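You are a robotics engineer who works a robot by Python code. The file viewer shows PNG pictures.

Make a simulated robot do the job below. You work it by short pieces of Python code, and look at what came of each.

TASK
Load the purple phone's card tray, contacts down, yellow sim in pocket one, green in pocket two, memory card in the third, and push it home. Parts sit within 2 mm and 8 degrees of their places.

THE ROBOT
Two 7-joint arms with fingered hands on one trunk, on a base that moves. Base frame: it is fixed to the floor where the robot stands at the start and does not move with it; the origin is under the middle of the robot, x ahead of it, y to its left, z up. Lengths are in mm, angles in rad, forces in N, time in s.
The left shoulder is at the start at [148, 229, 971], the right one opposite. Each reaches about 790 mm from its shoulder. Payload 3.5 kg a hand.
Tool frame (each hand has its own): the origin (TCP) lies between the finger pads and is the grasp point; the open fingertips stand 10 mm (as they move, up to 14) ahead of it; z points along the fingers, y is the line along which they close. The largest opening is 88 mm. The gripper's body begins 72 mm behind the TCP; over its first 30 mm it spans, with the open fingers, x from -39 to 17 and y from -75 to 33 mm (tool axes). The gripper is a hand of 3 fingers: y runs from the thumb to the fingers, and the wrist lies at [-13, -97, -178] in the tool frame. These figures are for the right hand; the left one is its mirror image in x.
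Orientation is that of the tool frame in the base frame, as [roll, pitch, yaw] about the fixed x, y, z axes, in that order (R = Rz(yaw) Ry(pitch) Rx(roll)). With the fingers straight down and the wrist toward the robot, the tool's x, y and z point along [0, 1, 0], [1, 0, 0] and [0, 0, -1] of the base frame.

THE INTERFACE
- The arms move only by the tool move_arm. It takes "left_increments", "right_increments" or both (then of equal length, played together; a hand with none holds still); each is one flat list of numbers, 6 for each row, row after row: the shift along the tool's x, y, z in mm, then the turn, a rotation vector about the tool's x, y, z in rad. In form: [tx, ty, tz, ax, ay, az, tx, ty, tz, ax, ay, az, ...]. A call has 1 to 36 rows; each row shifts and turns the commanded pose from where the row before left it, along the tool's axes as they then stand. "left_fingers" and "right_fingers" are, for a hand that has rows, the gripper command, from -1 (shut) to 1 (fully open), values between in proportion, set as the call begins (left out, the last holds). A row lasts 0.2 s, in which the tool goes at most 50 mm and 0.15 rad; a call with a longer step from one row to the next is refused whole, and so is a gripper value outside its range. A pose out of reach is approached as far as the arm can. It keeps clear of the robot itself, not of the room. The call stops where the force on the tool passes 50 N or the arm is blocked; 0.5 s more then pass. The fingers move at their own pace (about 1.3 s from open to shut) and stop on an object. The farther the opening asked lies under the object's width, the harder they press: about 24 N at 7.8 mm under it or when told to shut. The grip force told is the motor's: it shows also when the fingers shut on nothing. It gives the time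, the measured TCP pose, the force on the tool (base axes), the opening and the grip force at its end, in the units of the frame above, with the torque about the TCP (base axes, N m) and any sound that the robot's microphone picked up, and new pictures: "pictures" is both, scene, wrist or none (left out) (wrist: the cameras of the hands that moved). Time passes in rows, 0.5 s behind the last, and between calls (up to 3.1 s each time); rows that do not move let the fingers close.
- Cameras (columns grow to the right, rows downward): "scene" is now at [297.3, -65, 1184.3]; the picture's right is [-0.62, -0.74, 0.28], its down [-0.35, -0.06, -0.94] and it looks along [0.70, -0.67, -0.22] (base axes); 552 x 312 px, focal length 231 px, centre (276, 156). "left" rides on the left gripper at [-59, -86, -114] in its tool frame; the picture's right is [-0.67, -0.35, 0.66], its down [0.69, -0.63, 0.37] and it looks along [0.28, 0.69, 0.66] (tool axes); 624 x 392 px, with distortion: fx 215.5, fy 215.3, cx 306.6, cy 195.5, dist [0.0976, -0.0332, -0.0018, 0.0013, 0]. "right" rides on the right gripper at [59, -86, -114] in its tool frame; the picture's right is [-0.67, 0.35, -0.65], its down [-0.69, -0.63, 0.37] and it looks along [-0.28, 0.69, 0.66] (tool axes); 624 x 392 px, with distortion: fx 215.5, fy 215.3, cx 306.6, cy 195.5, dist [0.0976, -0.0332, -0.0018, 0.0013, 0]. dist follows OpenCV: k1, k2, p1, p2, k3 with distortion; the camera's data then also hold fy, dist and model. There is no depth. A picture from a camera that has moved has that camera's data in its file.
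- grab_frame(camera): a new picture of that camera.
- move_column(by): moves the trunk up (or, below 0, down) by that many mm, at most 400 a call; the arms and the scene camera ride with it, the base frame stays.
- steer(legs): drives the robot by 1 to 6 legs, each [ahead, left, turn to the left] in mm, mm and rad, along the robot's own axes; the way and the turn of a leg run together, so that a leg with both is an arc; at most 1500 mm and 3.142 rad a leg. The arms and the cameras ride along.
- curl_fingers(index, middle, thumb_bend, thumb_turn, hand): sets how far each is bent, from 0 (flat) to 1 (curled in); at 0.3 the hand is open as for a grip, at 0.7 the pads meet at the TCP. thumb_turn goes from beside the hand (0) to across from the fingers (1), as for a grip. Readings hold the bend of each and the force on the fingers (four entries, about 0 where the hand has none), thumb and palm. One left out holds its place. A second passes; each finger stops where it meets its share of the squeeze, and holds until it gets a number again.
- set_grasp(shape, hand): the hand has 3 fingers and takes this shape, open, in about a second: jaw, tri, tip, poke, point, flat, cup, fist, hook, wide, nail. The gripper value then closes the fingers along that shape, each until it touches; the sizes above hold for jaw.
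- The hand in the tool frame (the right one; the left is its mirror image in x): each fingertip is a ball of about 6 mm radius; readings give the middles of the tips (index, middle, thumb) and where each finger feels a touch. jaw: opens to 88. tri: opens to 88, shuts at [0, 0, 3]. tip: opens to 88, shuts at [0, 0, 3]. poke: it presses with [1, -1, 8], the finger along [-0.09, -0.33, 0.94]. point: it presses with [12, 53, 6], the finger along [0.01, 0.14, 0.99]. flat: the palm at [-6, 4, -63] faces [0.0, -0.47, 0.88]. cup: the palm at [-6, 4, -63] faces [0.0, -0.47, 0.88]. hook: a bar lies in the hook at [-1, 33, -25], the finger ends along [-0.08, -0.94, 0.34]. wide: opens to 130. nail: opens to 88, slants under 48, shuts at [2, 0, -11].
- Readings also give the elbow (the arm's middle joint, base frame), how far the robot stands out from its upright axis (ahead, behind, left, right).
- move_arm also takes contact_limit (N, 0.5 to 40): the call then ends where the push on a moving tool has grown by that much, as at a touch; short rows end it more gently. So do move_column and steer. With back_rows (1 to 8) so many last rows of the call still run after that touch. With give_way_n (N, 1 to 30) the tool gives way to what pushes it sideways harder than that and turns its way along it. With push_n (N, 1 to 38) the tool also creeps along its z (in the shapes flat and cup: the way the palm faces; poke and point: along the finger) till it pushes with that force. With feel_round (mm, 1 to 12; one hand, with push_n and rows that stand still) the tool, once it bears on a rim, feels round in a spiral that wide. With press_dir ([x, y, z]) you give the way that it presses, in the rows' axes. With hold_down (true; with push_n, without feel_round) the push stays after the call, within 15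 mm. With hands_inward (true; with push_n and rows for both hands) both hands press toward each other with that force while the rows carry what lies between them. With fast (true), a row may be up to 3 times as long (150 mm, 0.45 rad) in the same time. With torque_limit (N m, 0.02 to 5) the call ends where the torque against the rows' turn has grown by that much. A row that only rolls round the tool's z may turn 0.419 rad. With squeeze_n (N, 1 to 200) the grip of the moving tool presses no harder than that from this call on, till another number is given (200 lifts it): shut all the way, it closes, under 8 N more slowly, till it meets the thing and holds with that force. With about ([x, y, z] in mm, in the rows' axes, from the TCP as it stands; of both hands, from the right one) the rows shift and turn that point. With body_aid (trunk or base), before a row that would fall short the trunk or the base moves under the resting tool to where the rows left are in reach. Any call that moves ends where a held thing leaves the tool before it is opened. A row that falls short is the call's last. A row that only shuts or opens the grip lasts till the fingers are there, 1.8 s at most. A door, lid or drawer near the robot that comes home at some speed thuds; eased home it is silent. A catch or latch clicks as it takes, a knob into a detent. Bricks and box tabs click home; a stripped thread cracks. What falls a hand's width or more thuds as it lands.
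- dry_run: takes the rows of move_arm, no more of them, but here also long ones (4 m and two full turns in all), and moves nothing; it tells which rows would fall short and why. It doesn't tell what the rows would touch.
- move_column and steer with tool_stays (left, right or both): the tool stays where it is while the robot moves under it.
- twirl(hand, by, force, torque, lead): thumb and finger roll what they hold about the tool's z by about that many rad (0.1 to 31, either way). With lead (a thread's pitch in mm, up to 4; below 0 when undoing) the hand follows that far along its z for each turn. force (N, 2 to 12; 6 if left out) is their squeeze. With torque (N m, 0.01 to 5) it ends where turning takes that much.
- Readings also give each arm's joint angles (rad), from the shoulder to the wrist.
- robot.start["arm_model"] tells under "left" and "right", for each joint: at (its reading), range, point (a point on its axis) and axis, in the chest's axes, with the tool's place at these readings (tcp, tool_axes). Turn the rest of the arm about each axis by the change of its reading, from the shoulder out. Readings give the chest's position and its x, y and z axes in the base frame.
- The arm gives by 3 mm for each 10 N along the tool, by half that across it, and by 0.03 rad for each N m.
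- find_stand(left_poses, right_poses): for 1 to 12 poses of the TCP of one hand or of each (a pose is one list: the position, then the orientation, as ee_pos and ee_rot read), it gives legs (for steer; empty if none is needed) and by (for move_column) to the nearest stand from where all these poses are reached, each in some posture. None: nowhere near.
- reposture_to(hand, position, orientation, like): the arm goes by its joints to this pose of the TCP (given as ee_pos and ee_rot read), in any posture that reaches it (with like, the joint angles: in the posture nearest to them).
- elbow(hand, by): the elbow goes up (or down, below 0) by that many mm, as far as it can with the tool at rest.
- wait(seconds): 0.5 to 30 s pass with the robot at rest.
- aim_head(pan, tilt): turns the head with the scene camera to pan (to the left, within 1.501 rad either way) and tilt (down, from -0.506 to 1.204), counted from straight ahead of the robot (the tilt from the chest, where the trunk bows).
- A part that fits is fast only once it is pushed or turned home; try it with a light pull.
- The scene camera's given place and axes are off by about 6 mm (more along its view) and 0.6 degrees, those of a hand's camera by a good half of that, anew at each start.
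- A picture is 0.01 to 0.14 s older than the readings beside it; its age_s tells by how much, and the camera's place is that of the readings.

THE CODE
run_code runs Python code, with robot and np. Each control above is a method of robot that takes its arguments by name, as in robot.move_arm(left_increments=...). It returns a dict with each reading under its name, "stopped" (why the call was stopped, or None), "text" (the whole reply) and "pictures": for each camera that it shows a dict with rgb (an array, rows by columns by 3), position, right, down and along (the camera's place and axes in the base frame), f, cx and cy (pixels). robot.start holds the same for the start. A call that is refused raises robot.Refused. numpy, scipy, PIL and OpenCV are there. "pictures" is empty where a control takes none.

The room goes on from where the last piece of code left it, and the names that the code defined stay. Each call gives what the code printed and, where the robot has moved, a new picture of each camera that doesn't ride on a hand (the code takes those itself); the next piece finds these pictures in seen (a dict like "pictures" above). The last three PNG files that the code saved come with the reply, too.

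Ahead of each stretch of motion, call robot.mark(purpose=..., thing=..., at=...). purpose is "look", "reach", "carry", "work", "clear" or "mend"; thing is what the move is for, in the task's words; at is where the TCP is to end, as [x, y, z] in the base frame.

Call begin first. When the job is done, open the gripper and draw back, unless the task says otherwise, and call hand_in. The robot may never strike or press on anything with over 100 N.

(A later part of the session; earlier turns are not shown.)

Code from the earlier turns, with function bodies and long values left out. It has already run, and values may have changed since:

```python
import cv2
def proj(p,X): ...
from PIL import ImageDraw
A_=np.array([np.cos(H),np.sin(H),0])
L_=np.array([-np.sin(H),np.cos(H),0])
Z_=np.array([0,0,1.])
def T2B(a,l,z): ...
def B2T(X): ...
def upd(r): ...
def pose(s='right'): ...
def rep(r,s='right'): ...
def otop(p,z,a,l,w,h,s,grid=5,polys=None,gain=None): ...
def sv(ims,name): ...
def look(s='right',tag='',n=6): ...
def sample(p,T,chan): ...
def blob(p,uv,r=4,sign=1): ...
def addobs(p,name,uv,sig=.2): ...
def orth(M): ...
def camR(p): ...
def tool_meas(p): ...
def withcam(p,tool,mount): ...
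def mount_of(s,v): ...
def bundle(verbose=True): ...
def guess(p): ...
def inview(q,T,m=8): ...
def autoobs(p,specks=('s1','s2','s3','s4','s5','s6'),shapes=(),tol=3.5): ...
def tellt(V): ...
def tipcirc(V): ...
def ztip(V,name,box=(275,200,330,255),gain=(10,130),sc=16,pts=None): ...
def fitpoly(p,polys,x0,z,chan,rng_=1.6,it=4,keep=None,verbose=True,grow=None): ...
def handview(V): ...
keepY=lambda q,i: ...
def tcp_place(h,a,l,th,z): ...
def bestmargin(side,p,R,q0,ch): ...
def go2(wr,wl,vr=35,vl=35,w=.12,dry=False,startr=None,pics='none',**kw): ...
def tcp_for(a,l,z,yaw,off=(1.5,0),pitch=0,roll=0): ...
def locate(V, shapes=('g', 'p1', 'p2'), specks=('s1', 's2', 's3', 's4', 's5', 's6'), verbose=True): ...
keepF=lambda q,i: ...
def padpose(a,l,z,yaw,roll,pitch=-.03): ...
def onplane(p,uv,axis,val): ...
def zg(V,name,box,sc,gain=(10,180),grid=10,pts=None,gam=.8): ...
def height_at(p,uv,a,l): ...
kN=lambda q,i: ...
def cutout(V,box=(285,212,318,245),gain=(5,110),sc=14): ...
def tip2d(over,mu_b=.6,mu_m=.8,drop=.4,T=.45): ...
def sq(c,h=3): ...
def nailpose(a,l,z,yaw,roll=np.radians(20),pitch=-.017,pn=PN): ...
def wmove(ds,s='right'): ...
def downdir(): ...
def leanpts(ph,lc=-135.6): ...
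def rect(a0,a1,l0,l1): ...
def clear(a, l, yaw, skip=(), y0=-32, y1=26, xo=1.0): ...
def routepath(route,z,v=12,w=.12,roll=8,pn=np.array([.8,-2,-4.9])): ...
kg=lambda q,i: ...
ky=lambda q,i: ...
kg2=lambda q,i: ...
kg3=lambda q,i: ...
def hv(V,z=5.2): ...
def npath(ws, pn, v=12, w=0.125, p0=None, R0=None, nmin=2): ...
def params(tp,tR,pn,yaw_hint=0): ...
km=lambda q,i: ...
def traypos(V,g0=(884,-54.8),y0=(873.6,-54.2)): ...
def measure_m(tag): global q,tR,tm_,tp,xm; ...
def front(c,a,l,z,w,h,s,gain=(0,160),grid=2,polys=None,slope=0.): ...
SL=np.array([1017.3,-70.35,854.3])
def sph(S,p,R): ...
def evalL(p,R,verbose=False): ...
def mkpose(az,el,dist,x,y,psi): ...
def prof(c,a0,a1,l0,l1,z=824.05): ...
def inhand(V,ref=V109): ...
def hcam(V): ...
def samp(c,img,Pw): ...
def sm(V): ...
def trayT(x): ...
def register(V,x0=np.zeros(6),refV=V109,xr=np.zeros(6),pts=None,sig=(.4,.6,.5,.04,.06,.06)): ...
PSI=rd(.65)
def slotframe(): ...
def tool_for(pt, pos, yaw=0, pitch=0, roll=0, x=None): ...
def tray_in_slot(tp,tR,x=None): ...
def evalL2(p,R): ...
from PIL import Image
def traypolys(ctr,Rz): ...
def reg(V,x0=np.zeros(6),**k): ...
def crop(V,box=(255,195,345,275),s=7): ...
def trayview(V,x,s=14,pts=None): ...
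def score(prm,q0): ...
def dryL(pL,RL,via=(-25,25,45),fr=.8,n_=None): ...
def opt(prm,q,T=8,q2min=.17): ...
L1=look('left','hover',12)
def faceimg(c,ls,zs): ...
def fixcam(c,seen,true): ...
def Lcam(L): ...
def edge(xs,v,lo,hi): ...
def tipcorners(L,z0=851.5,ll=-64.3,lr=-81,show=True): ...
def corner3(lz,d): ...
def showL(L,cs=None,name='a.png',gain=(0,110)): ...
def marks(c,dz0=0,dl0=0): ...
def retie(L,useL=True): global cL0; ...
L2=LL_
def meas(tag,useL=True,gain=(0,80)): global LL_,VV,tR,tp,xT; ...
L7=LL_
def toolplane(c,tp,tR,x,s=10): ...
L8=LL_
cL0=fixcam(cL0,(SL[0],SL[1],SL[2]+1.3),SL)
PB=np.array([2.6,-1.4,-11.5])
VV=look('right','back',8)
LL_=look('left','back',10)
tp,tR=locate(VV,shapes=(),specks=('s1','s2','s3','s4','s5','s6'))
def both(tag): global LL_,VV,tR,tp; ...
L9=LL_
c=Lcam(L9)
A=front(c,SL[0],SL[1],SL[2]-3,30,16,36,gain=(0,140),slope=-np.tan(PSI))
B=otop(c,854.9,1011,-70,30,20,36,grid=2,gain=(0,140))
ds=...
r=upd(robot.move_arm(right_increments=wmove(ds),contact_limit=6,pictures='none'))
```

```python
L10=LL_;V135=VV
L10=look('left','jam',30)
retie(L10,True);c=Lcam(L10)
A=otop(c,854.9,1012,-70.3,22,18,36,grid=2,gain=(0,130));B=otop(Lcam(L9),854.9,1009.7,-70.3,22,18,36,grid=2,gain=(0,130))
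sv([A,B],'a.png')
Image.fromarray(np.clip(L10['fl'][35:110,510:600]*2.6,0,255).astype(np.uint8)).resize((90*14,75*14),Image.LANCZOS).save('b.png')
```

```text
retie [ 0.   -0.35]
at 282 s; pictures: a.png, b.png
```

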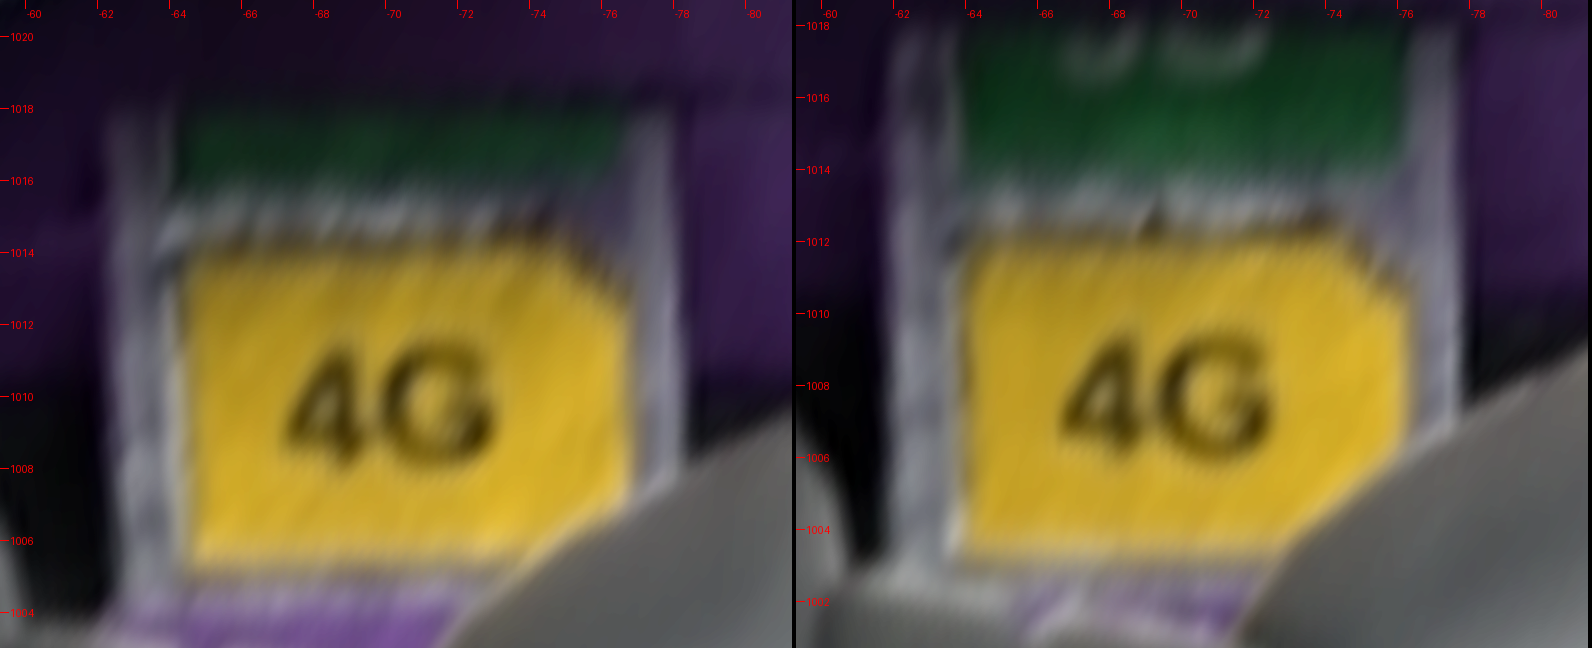

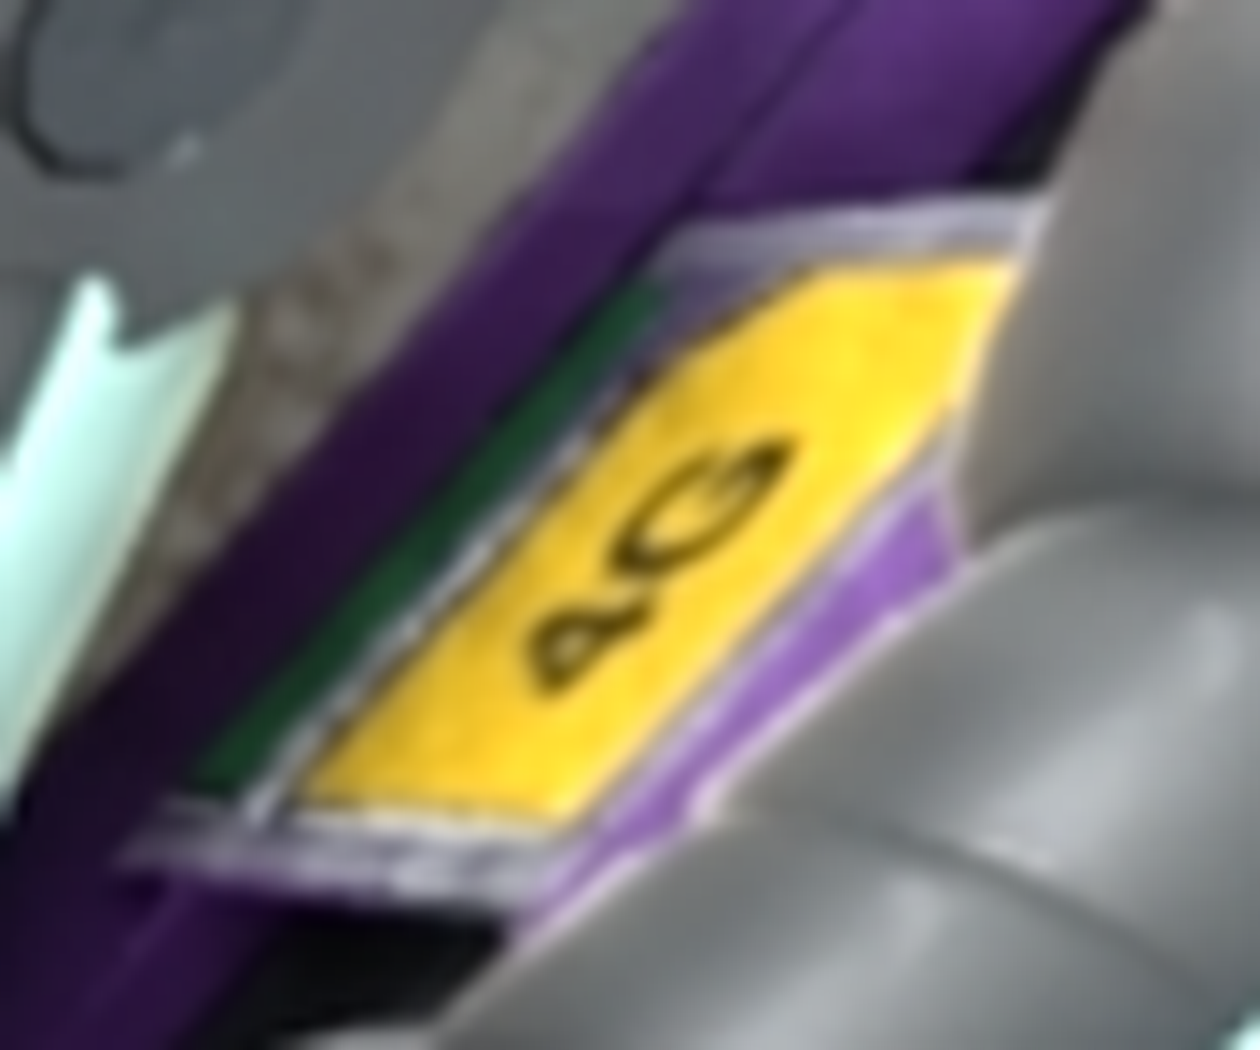

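```python
def pdir():
    p0,R0=pose('right');v=R0.T@T2B(1,.011,0);return [float(x) for x in v/np.linalg.norm(v)]
print(pdir())
r=upd(robot.move_arm(right_increments=[0.]*6*8,push_n=6,press_dir=pdir(),pictures='none'));rep(r)
both('push')
retie(LL_,False);c=Lcam(LL_)
sv([otop(c,854.9,1012,-70.3,22,18,36,grid=2,gain=(0,130))],'c.png')
```

```text
[-0.9995182715218226, 0.0015428429928035865, -0.03099749231030942]
t 283.9 stop None | T [998.64 -68.57 842.  ] yaw 1.580 ztool [-0.031, -0.002, -1.0] | F [-3.83 -0.14  1.1 ] w 0.1 g 10.0
   tips [[4.8, 2.1, -11.2], [-6.9, -1.8, -49.3], [3.5, -6.3, -11.0]] ff [0.0, 0.0, 0.0, 0.1, 0.1, 0.1] q [1.721, 1.162, -0.993, 1.354, 2.676, -1.759, -0.492]
   >> right joints allow a turn about the tool's z of: [1.047, -0.349]
[('s1', [-0.6, 1.1]), ('s2', [0.0, 1.8]), ('s3', [0.9, 2.0]), ('s4', [0.6, 2.3]), ('s5', [0.7, 2.4])]
tool [998.29 -68.47 843.11] yaw 90.6 ztool [-0.032, -0.003, -0.999] corr [-0.43  0.28  1.06] rms 0.63
[996.1 -69.9 854.7  90.6   1.8   0.1] tips [[993.8, -66.4, 854.5], [1006.8, -70.1, 892.2], [995.2, -74.8, 854.2]]
retie [0.1 0. ]
at 284 s; pictures: scene, a.png, b.png, c.png
```

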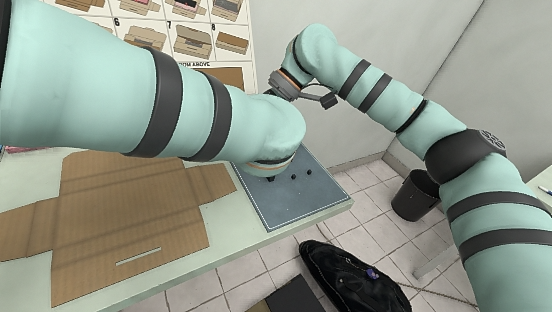

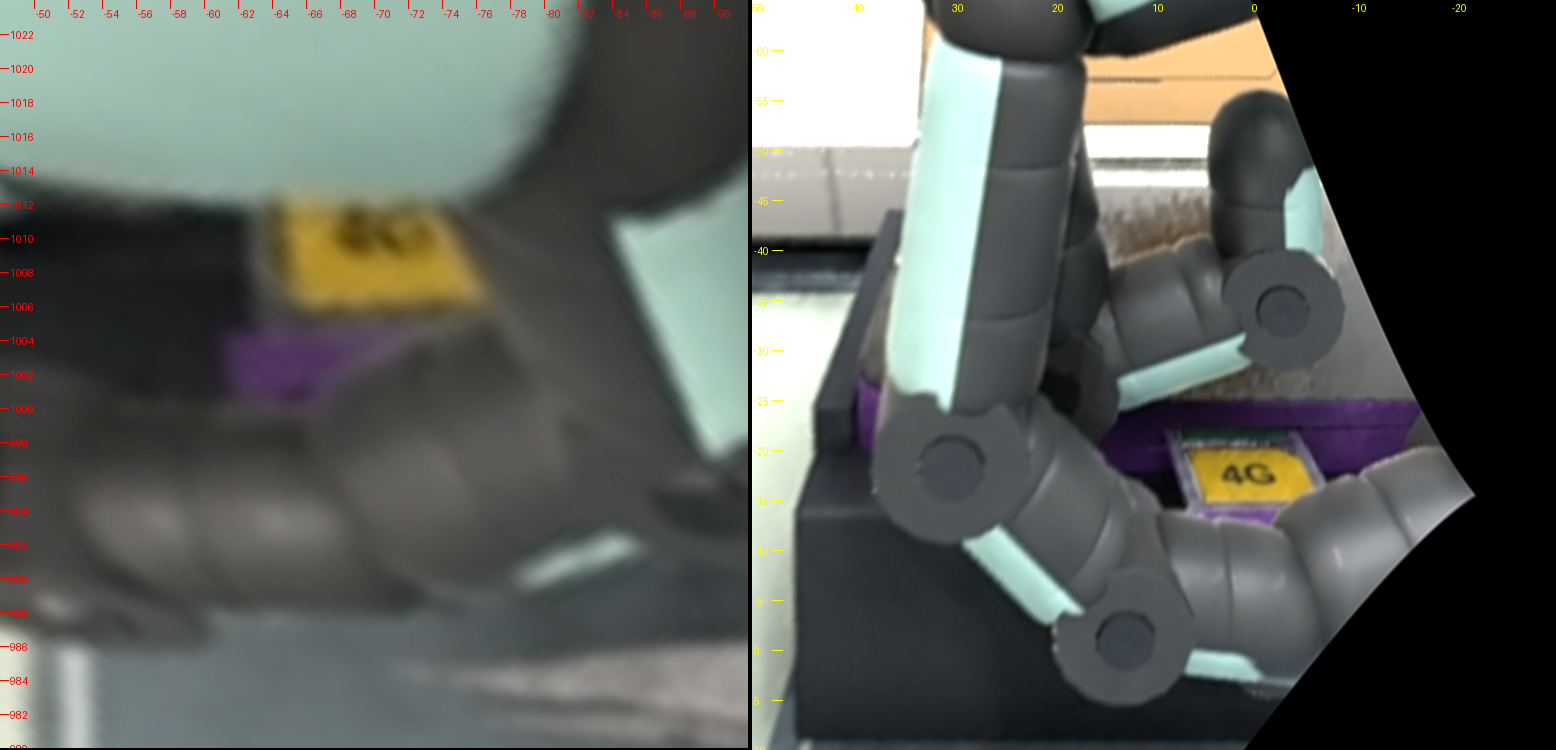

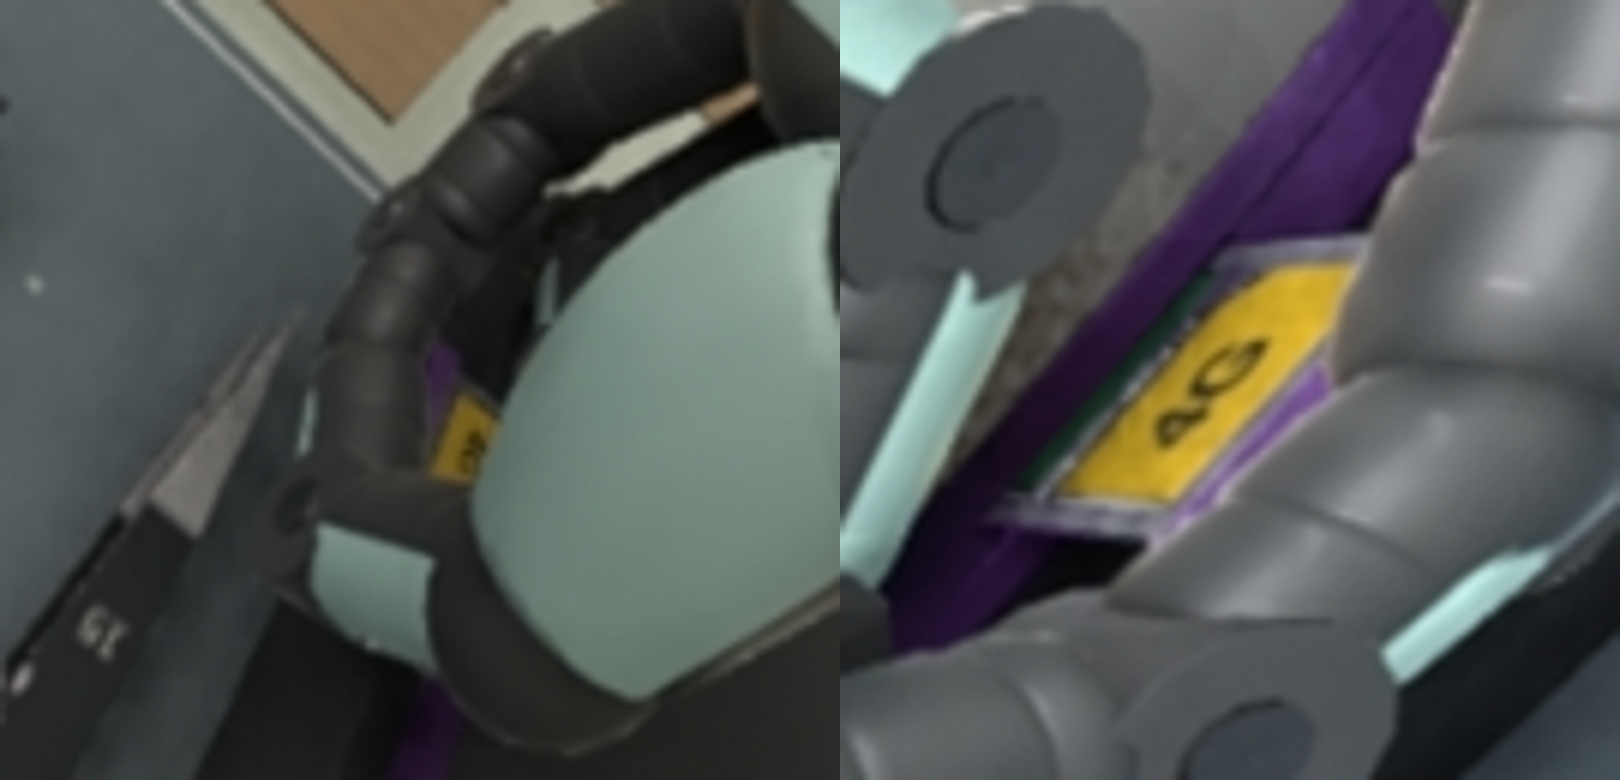

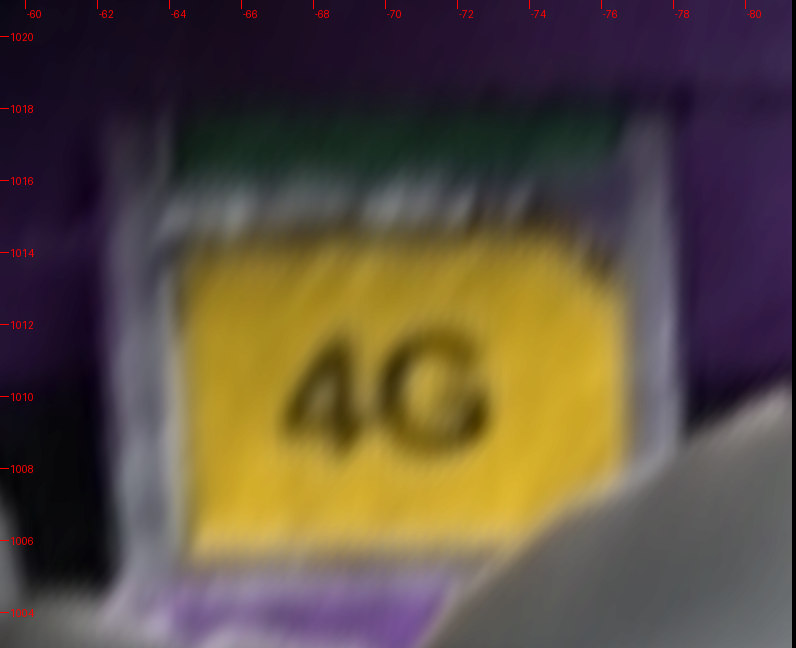

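```python
L11=LL_;V136=VV
def zoomraw(L,box,s=12,g=2.0): 
    x0,y0,x1,y1=box;return np.array(Image.fromarray(np.clip(L['fl'][y0:y1,x0:x1]*g,0,255).astype(np.uint8)).resize(((x1-x0)*s,(y1-y0)*s),Image.LANCZOS))
sv([zoomraw(L8,(554,38,624,108),12,1.6),zoomraw(L9,(520,40,590,110),12,2.4)],'a.png')
sv([zoomraw(L7,(564,35,624,125),9,1.8),zoomraw(L1,(564,35,624,125),9,1.8),zoomraw(L2,(564,35,624,125),9,1.8)],'b.png')
```

```text
at 284 s; pictures: a.png, b.png
```

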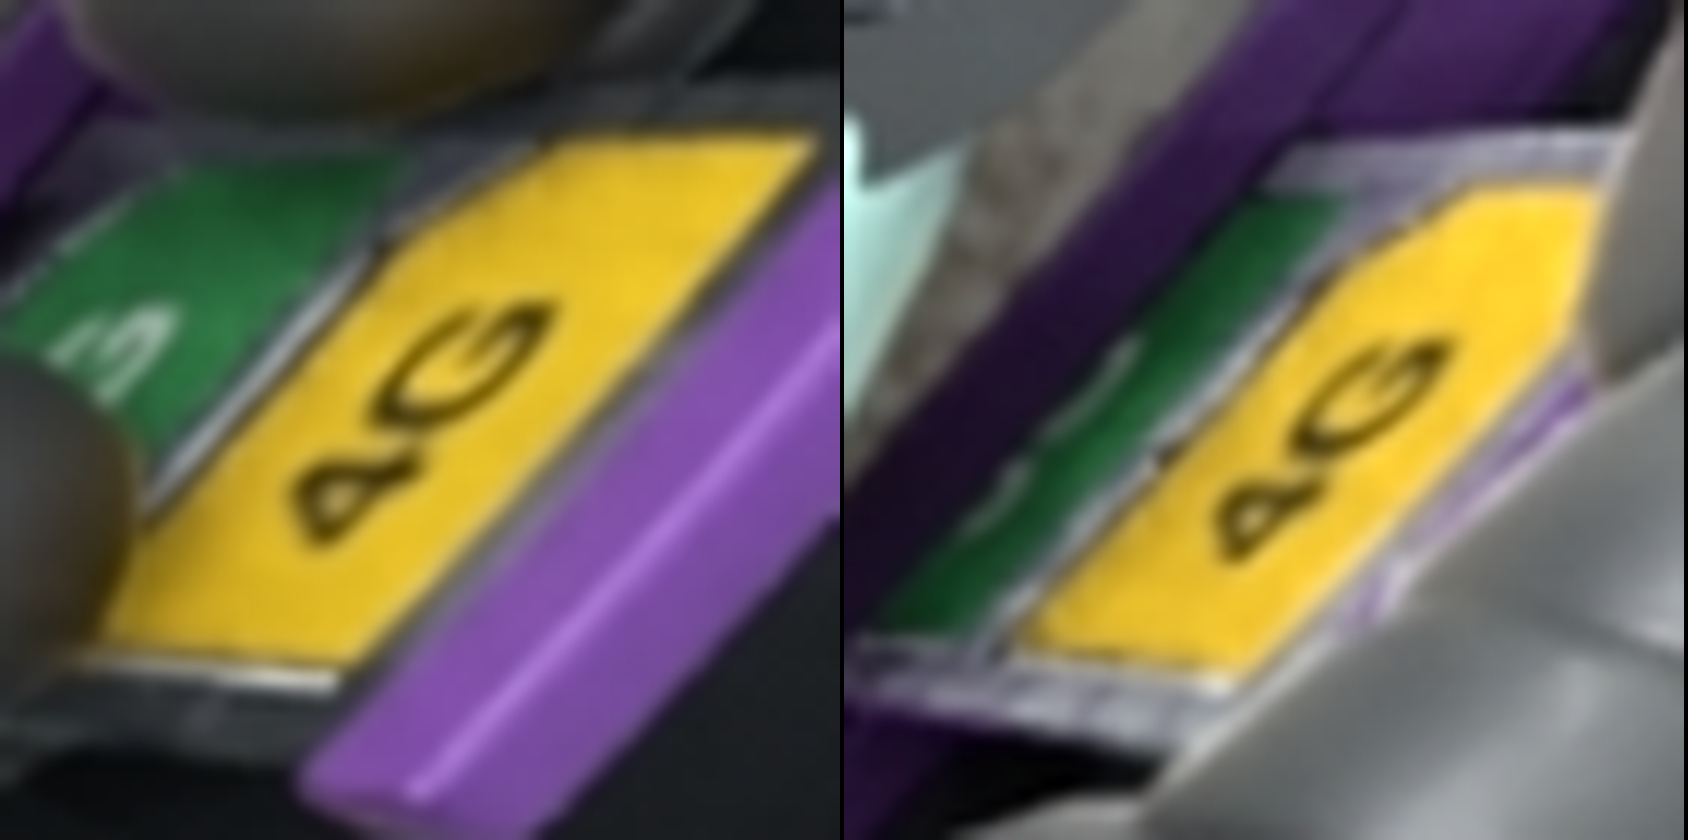

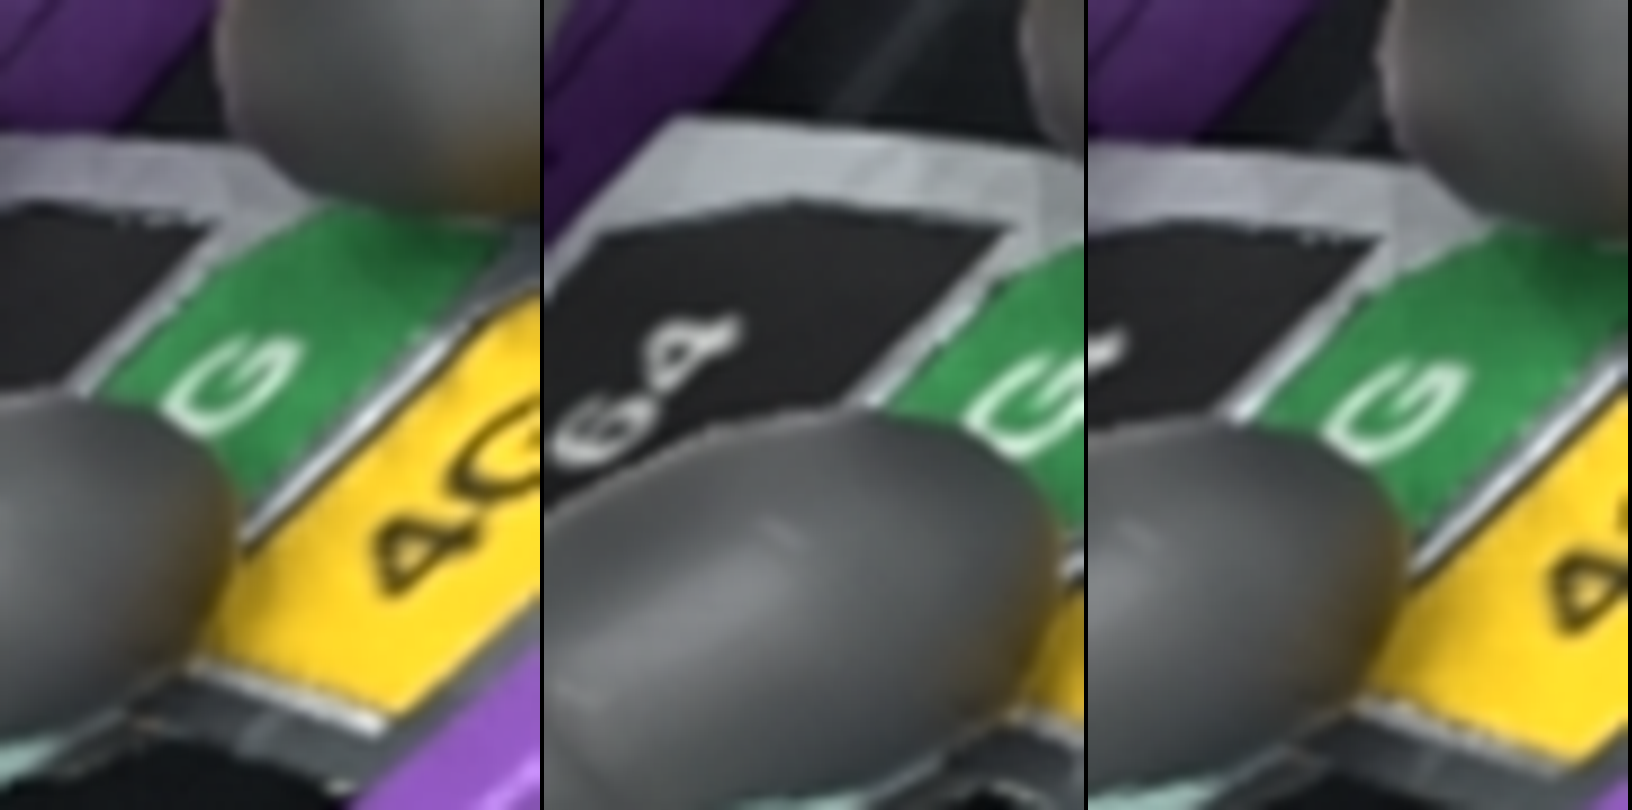

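```python
def prof(L,l0,l1,a0,a1,z=854.9):
    c=Lcam(L);aa=np.arange(a0,a1,.1);ll=np.arange(l0,l1,.1);LL,AA=np.meshgrid(ll,aa)
    P=AA.reshape(-1,1)*A_+LL.reshape(-1,1)*L_+z*Z_;uv=proj(c,P).reshape(*LL.shape,2).astype(np.float32)
    return aa,cv2.remap(c['fl'].astype(np.float32),uv[...,0],uv[...,1],cv2.INTER_CUBIC).mean(1)
def plot(aa,v,h=260,s=8):
    im=Image.new('RGB',(len(aa)*s//1,h),'white');d=ImageDraw.Draw(im)
    for k,col in enumerate(('red','green','blue')): d.line([(i*s,h-10-v[i,k]*1.4) for i in range(len(aa))],fill=col)
    for i,a in enumerate(aa):
        if abs(a-round(a))<.04: d.line([(i*s,0),(i*s,h)],fill=(220,220,220));d.text((i*s+2,2),'%d'%round(a),fill='black')
    return np.array(im)
ims=[plot(*prof(L8,-73.2,-72.2,992,1019),s=6),plot(*prof(L7,-72.5,-71.5,980,1007),s=6),plot(*prof(L9,-74,-72,1001,1019),s=6)]
w=max(i.shape[1] for i in ims);Image.fromarray(np.vstack([np.pad(i,((0,2),(0,w-i.shape[1]),(0,0))) for i in ims])).save('a.png')
sv([otop(Lcam(L8),854.9,1005,-70.3,22,30,26,grid=2,gain=(0,170)),otop(Lcam(L7),854.9,995,-69.3,22,30,26,grid=2,gain=(0,170))],'b.png')
```

```text
at 284 s; pictures: a.png, b.png
```

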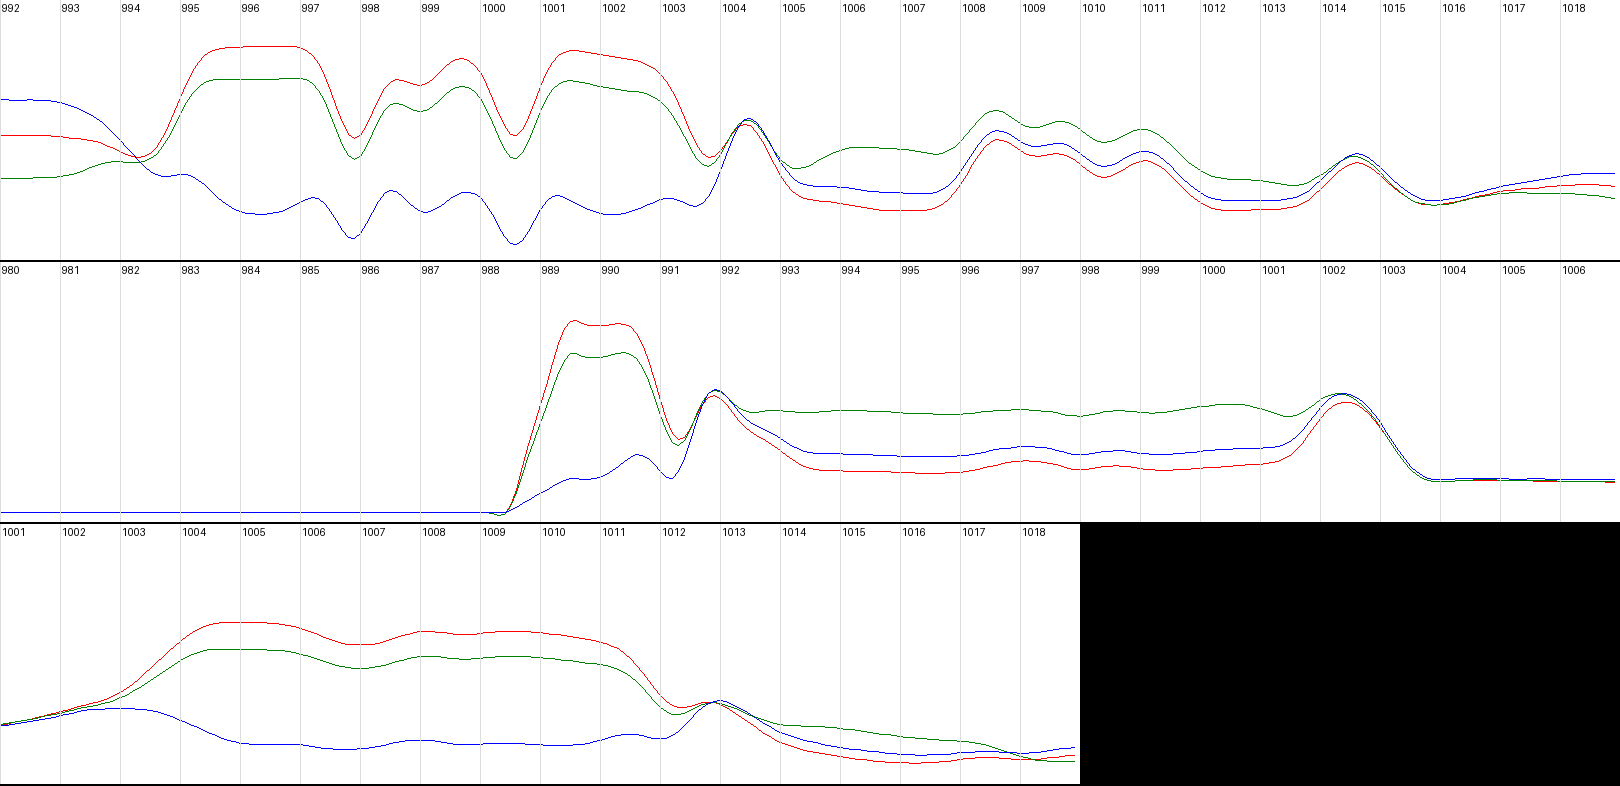

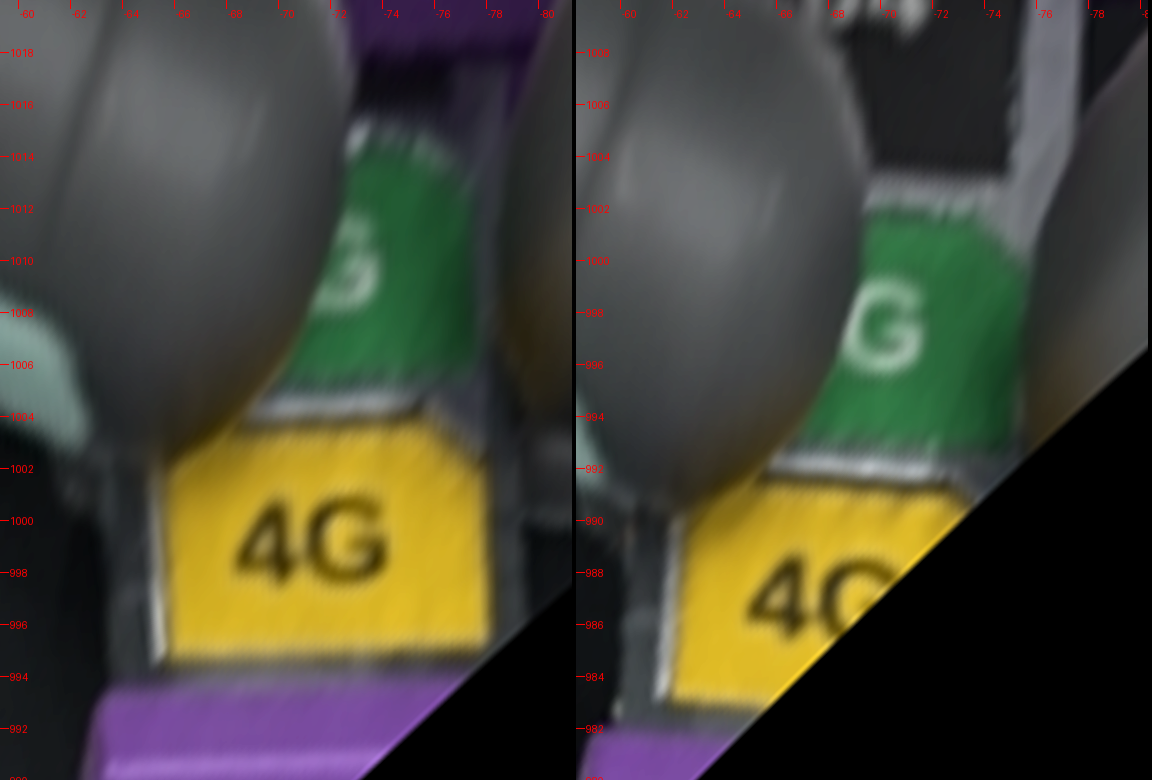

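```python
r=upd(robot.move_arm(right_increments=wmove([(0,.1,.1),(0,.1,.1)]+[(0,0,0)]*8),push_n=9,press_dir=pdir(),pictures='none'));rep(r)
both('push')
retie(LL_,False);c=Lcam(LL_)
sv([otop(c,854.9,1012,-70.3,22,18,36,grid=2,gain=(0,130))],'c.png')
```

```text
t 286.1 stop None | T [1004.31  -68.45  844.5 ] yaw 1.580 ztool [-0.031, 0.0, -1.0] | F [-4.99 -1.25  1.4 ] w 0.1 g 9.8
   tips [[4.8, 2.1, -11.2], [-6.9, -1.8, -49.3], [3.5, -6.3, -11.0]] ff [0.0, 0.0, 0.1, 0.1, 0.0, 0.0] q [1.73, 1.147, -0.995, 1.326, 2.679, -1.772, -0.496]
   >> right joints allow a turn about the tool's z of: [1.047, -0.349]
[('s1', [1.6, 0.6]), ('s2', [2.4, 0.9]), ('s4', [2.7, 1.1]), ('s5', [2.6, 1.0])]
tool [1002.98  -68.02  844.33] yaw 90.6 ztool [-0.03, -0.001, -1.0] corr [-1.   -0.22 -0.26] rms 0.60
[1000.7  -69.4  855.9   90.6    1.7    0. ] tips [[998.5, -66.0, 855.7], [1011.4, -69.7, 893.4], [999.9, -74.3, 855.4]]
retie [0.95 0.  ]
at 286 s; pictures: scene, a.png, b.png, c.png
```

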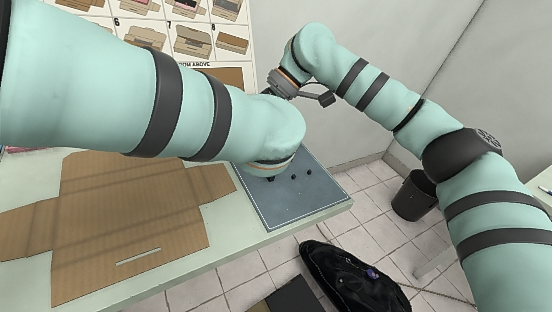

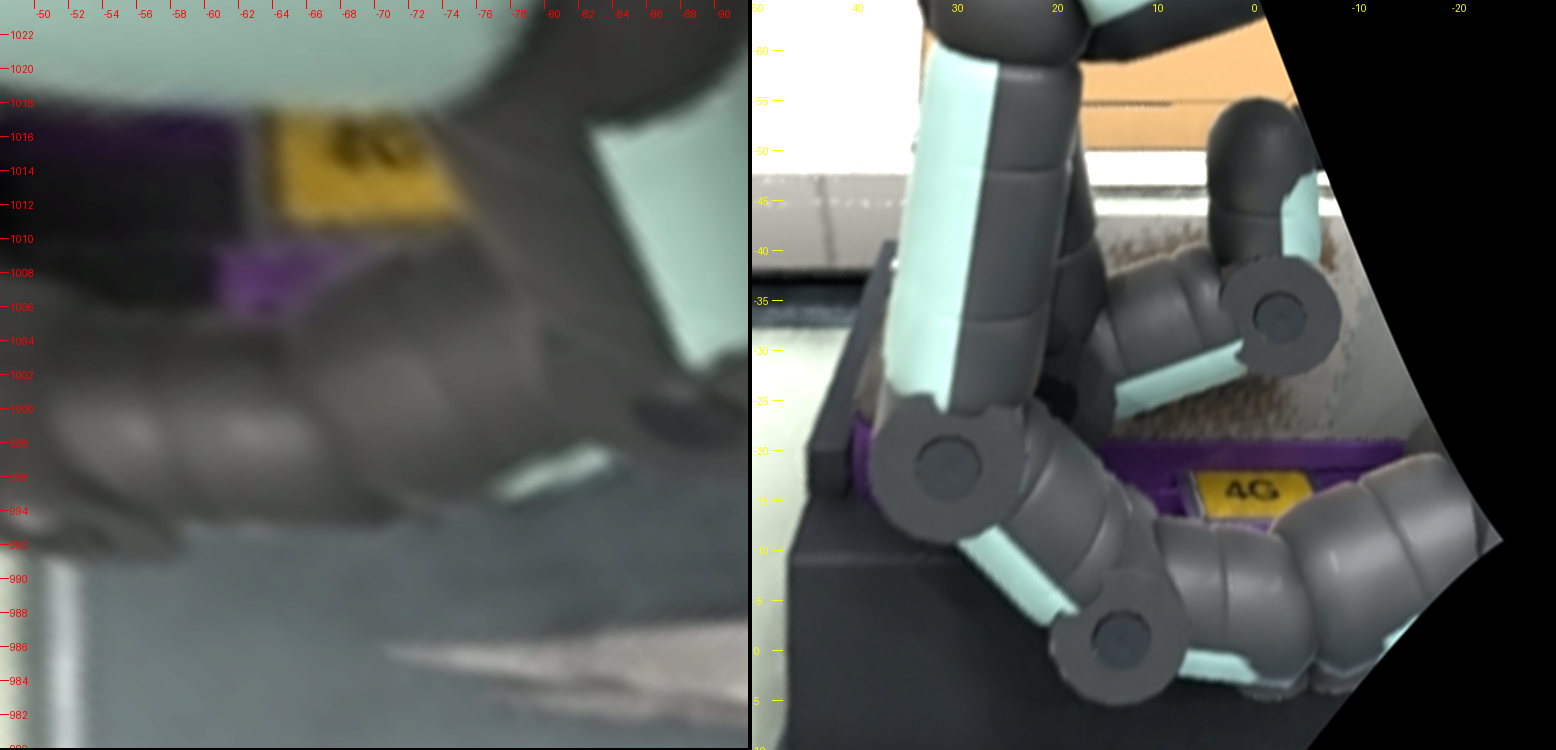

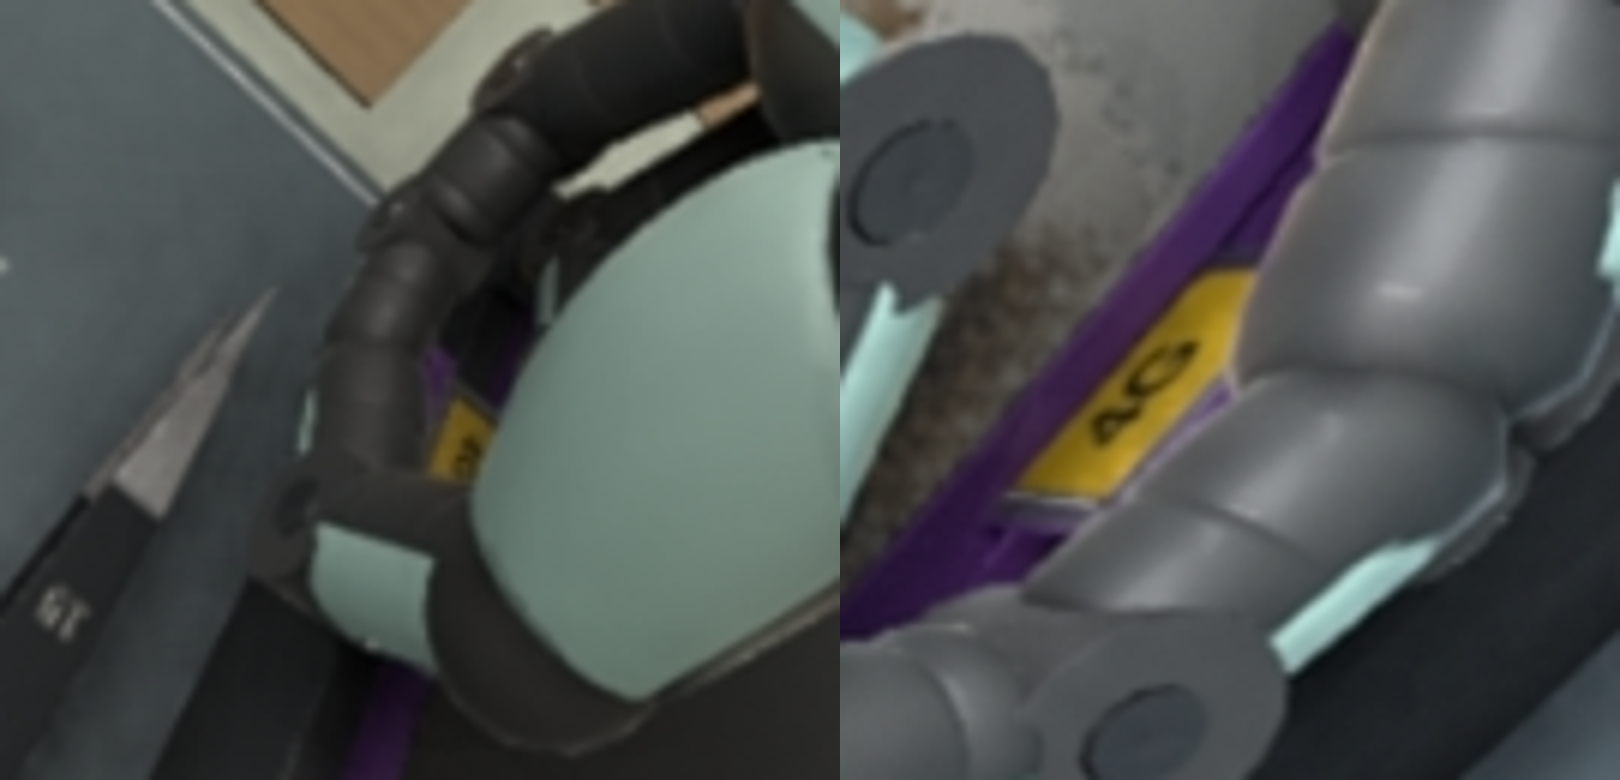

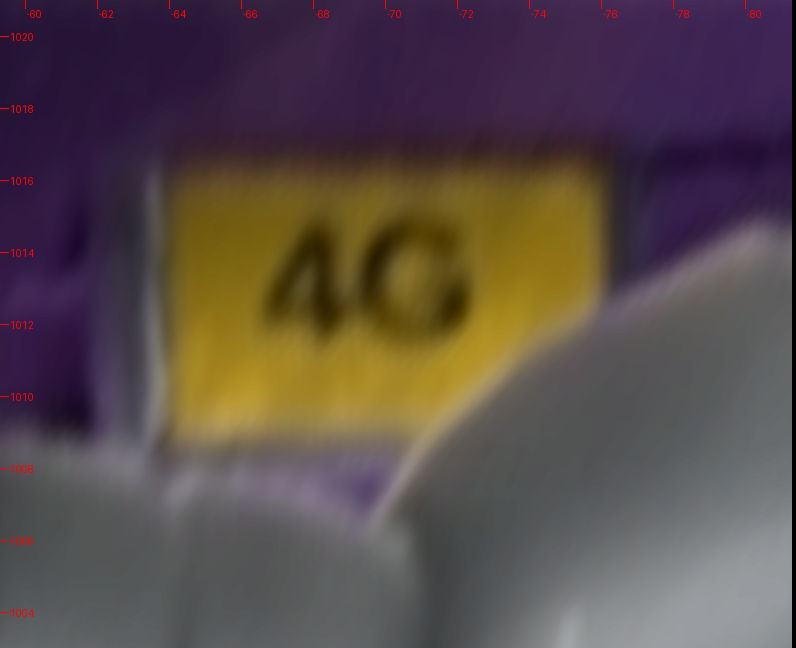

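```python
cL0=fixcam(cL0,(SL[0],SL[1],SL[2]-.95),SL)
r=upd(robot.move_arm(right_increments=[0.]*6*18,push_n=10,press_dir=pdir(),pictures='none'));rep(r)
both('push')
c=Lcam(LL_)
sv([otop(c,855.7,1012,-70.3,30,18,30,grid=2,gain=(0,130))],'c.png')
```

```text
t 289.9 stop None | T [1010.97  -67.61  844.6 ] yaw 1.581 ztool [-0.031, 0.0, -1.0] | F [-5.11 -0.97  4.2 ] w 0.1 g 10.0
   tips [[4.8, 2.1, -11.2], [-6.9, -1.8, -49.3], [3.5, -6.3, -11.0]] ff [0.0, 0.0, 0.0, 0.0, 0.3, 0.0] q [1.744, 1.117, -1.0, 1.272, 2.681, -1.794, -0.504]
   >> right_touch: [-, -, [-5.8, -23.6, -13.5]]
   >> right joints allow a turn about the tool's z of: [1.222, -0.349]
   >> heard: snap
[('s1', [0.3, 0.6]), ('s2', [0.6, 1.2]), ('s4', [0.8, 1.3]), ('s5', [0.8, 1.2])]
tool [1011.36  -67.45  844.67] yaw 90.7 ztool [-0.031, -0.001, -1.0] corr [-0.45  0.13  0.27] rms 0.35
[1009.1  -68.9  856.2   90.7    1.8    0.1] tips [[1006.9, -65.4, 856.0], [1019.8, -69.1, 893.7], [1008.3, -73.8, 855.8]]
at 290 s; pictures: scene, a.png, b.png, c.png
```

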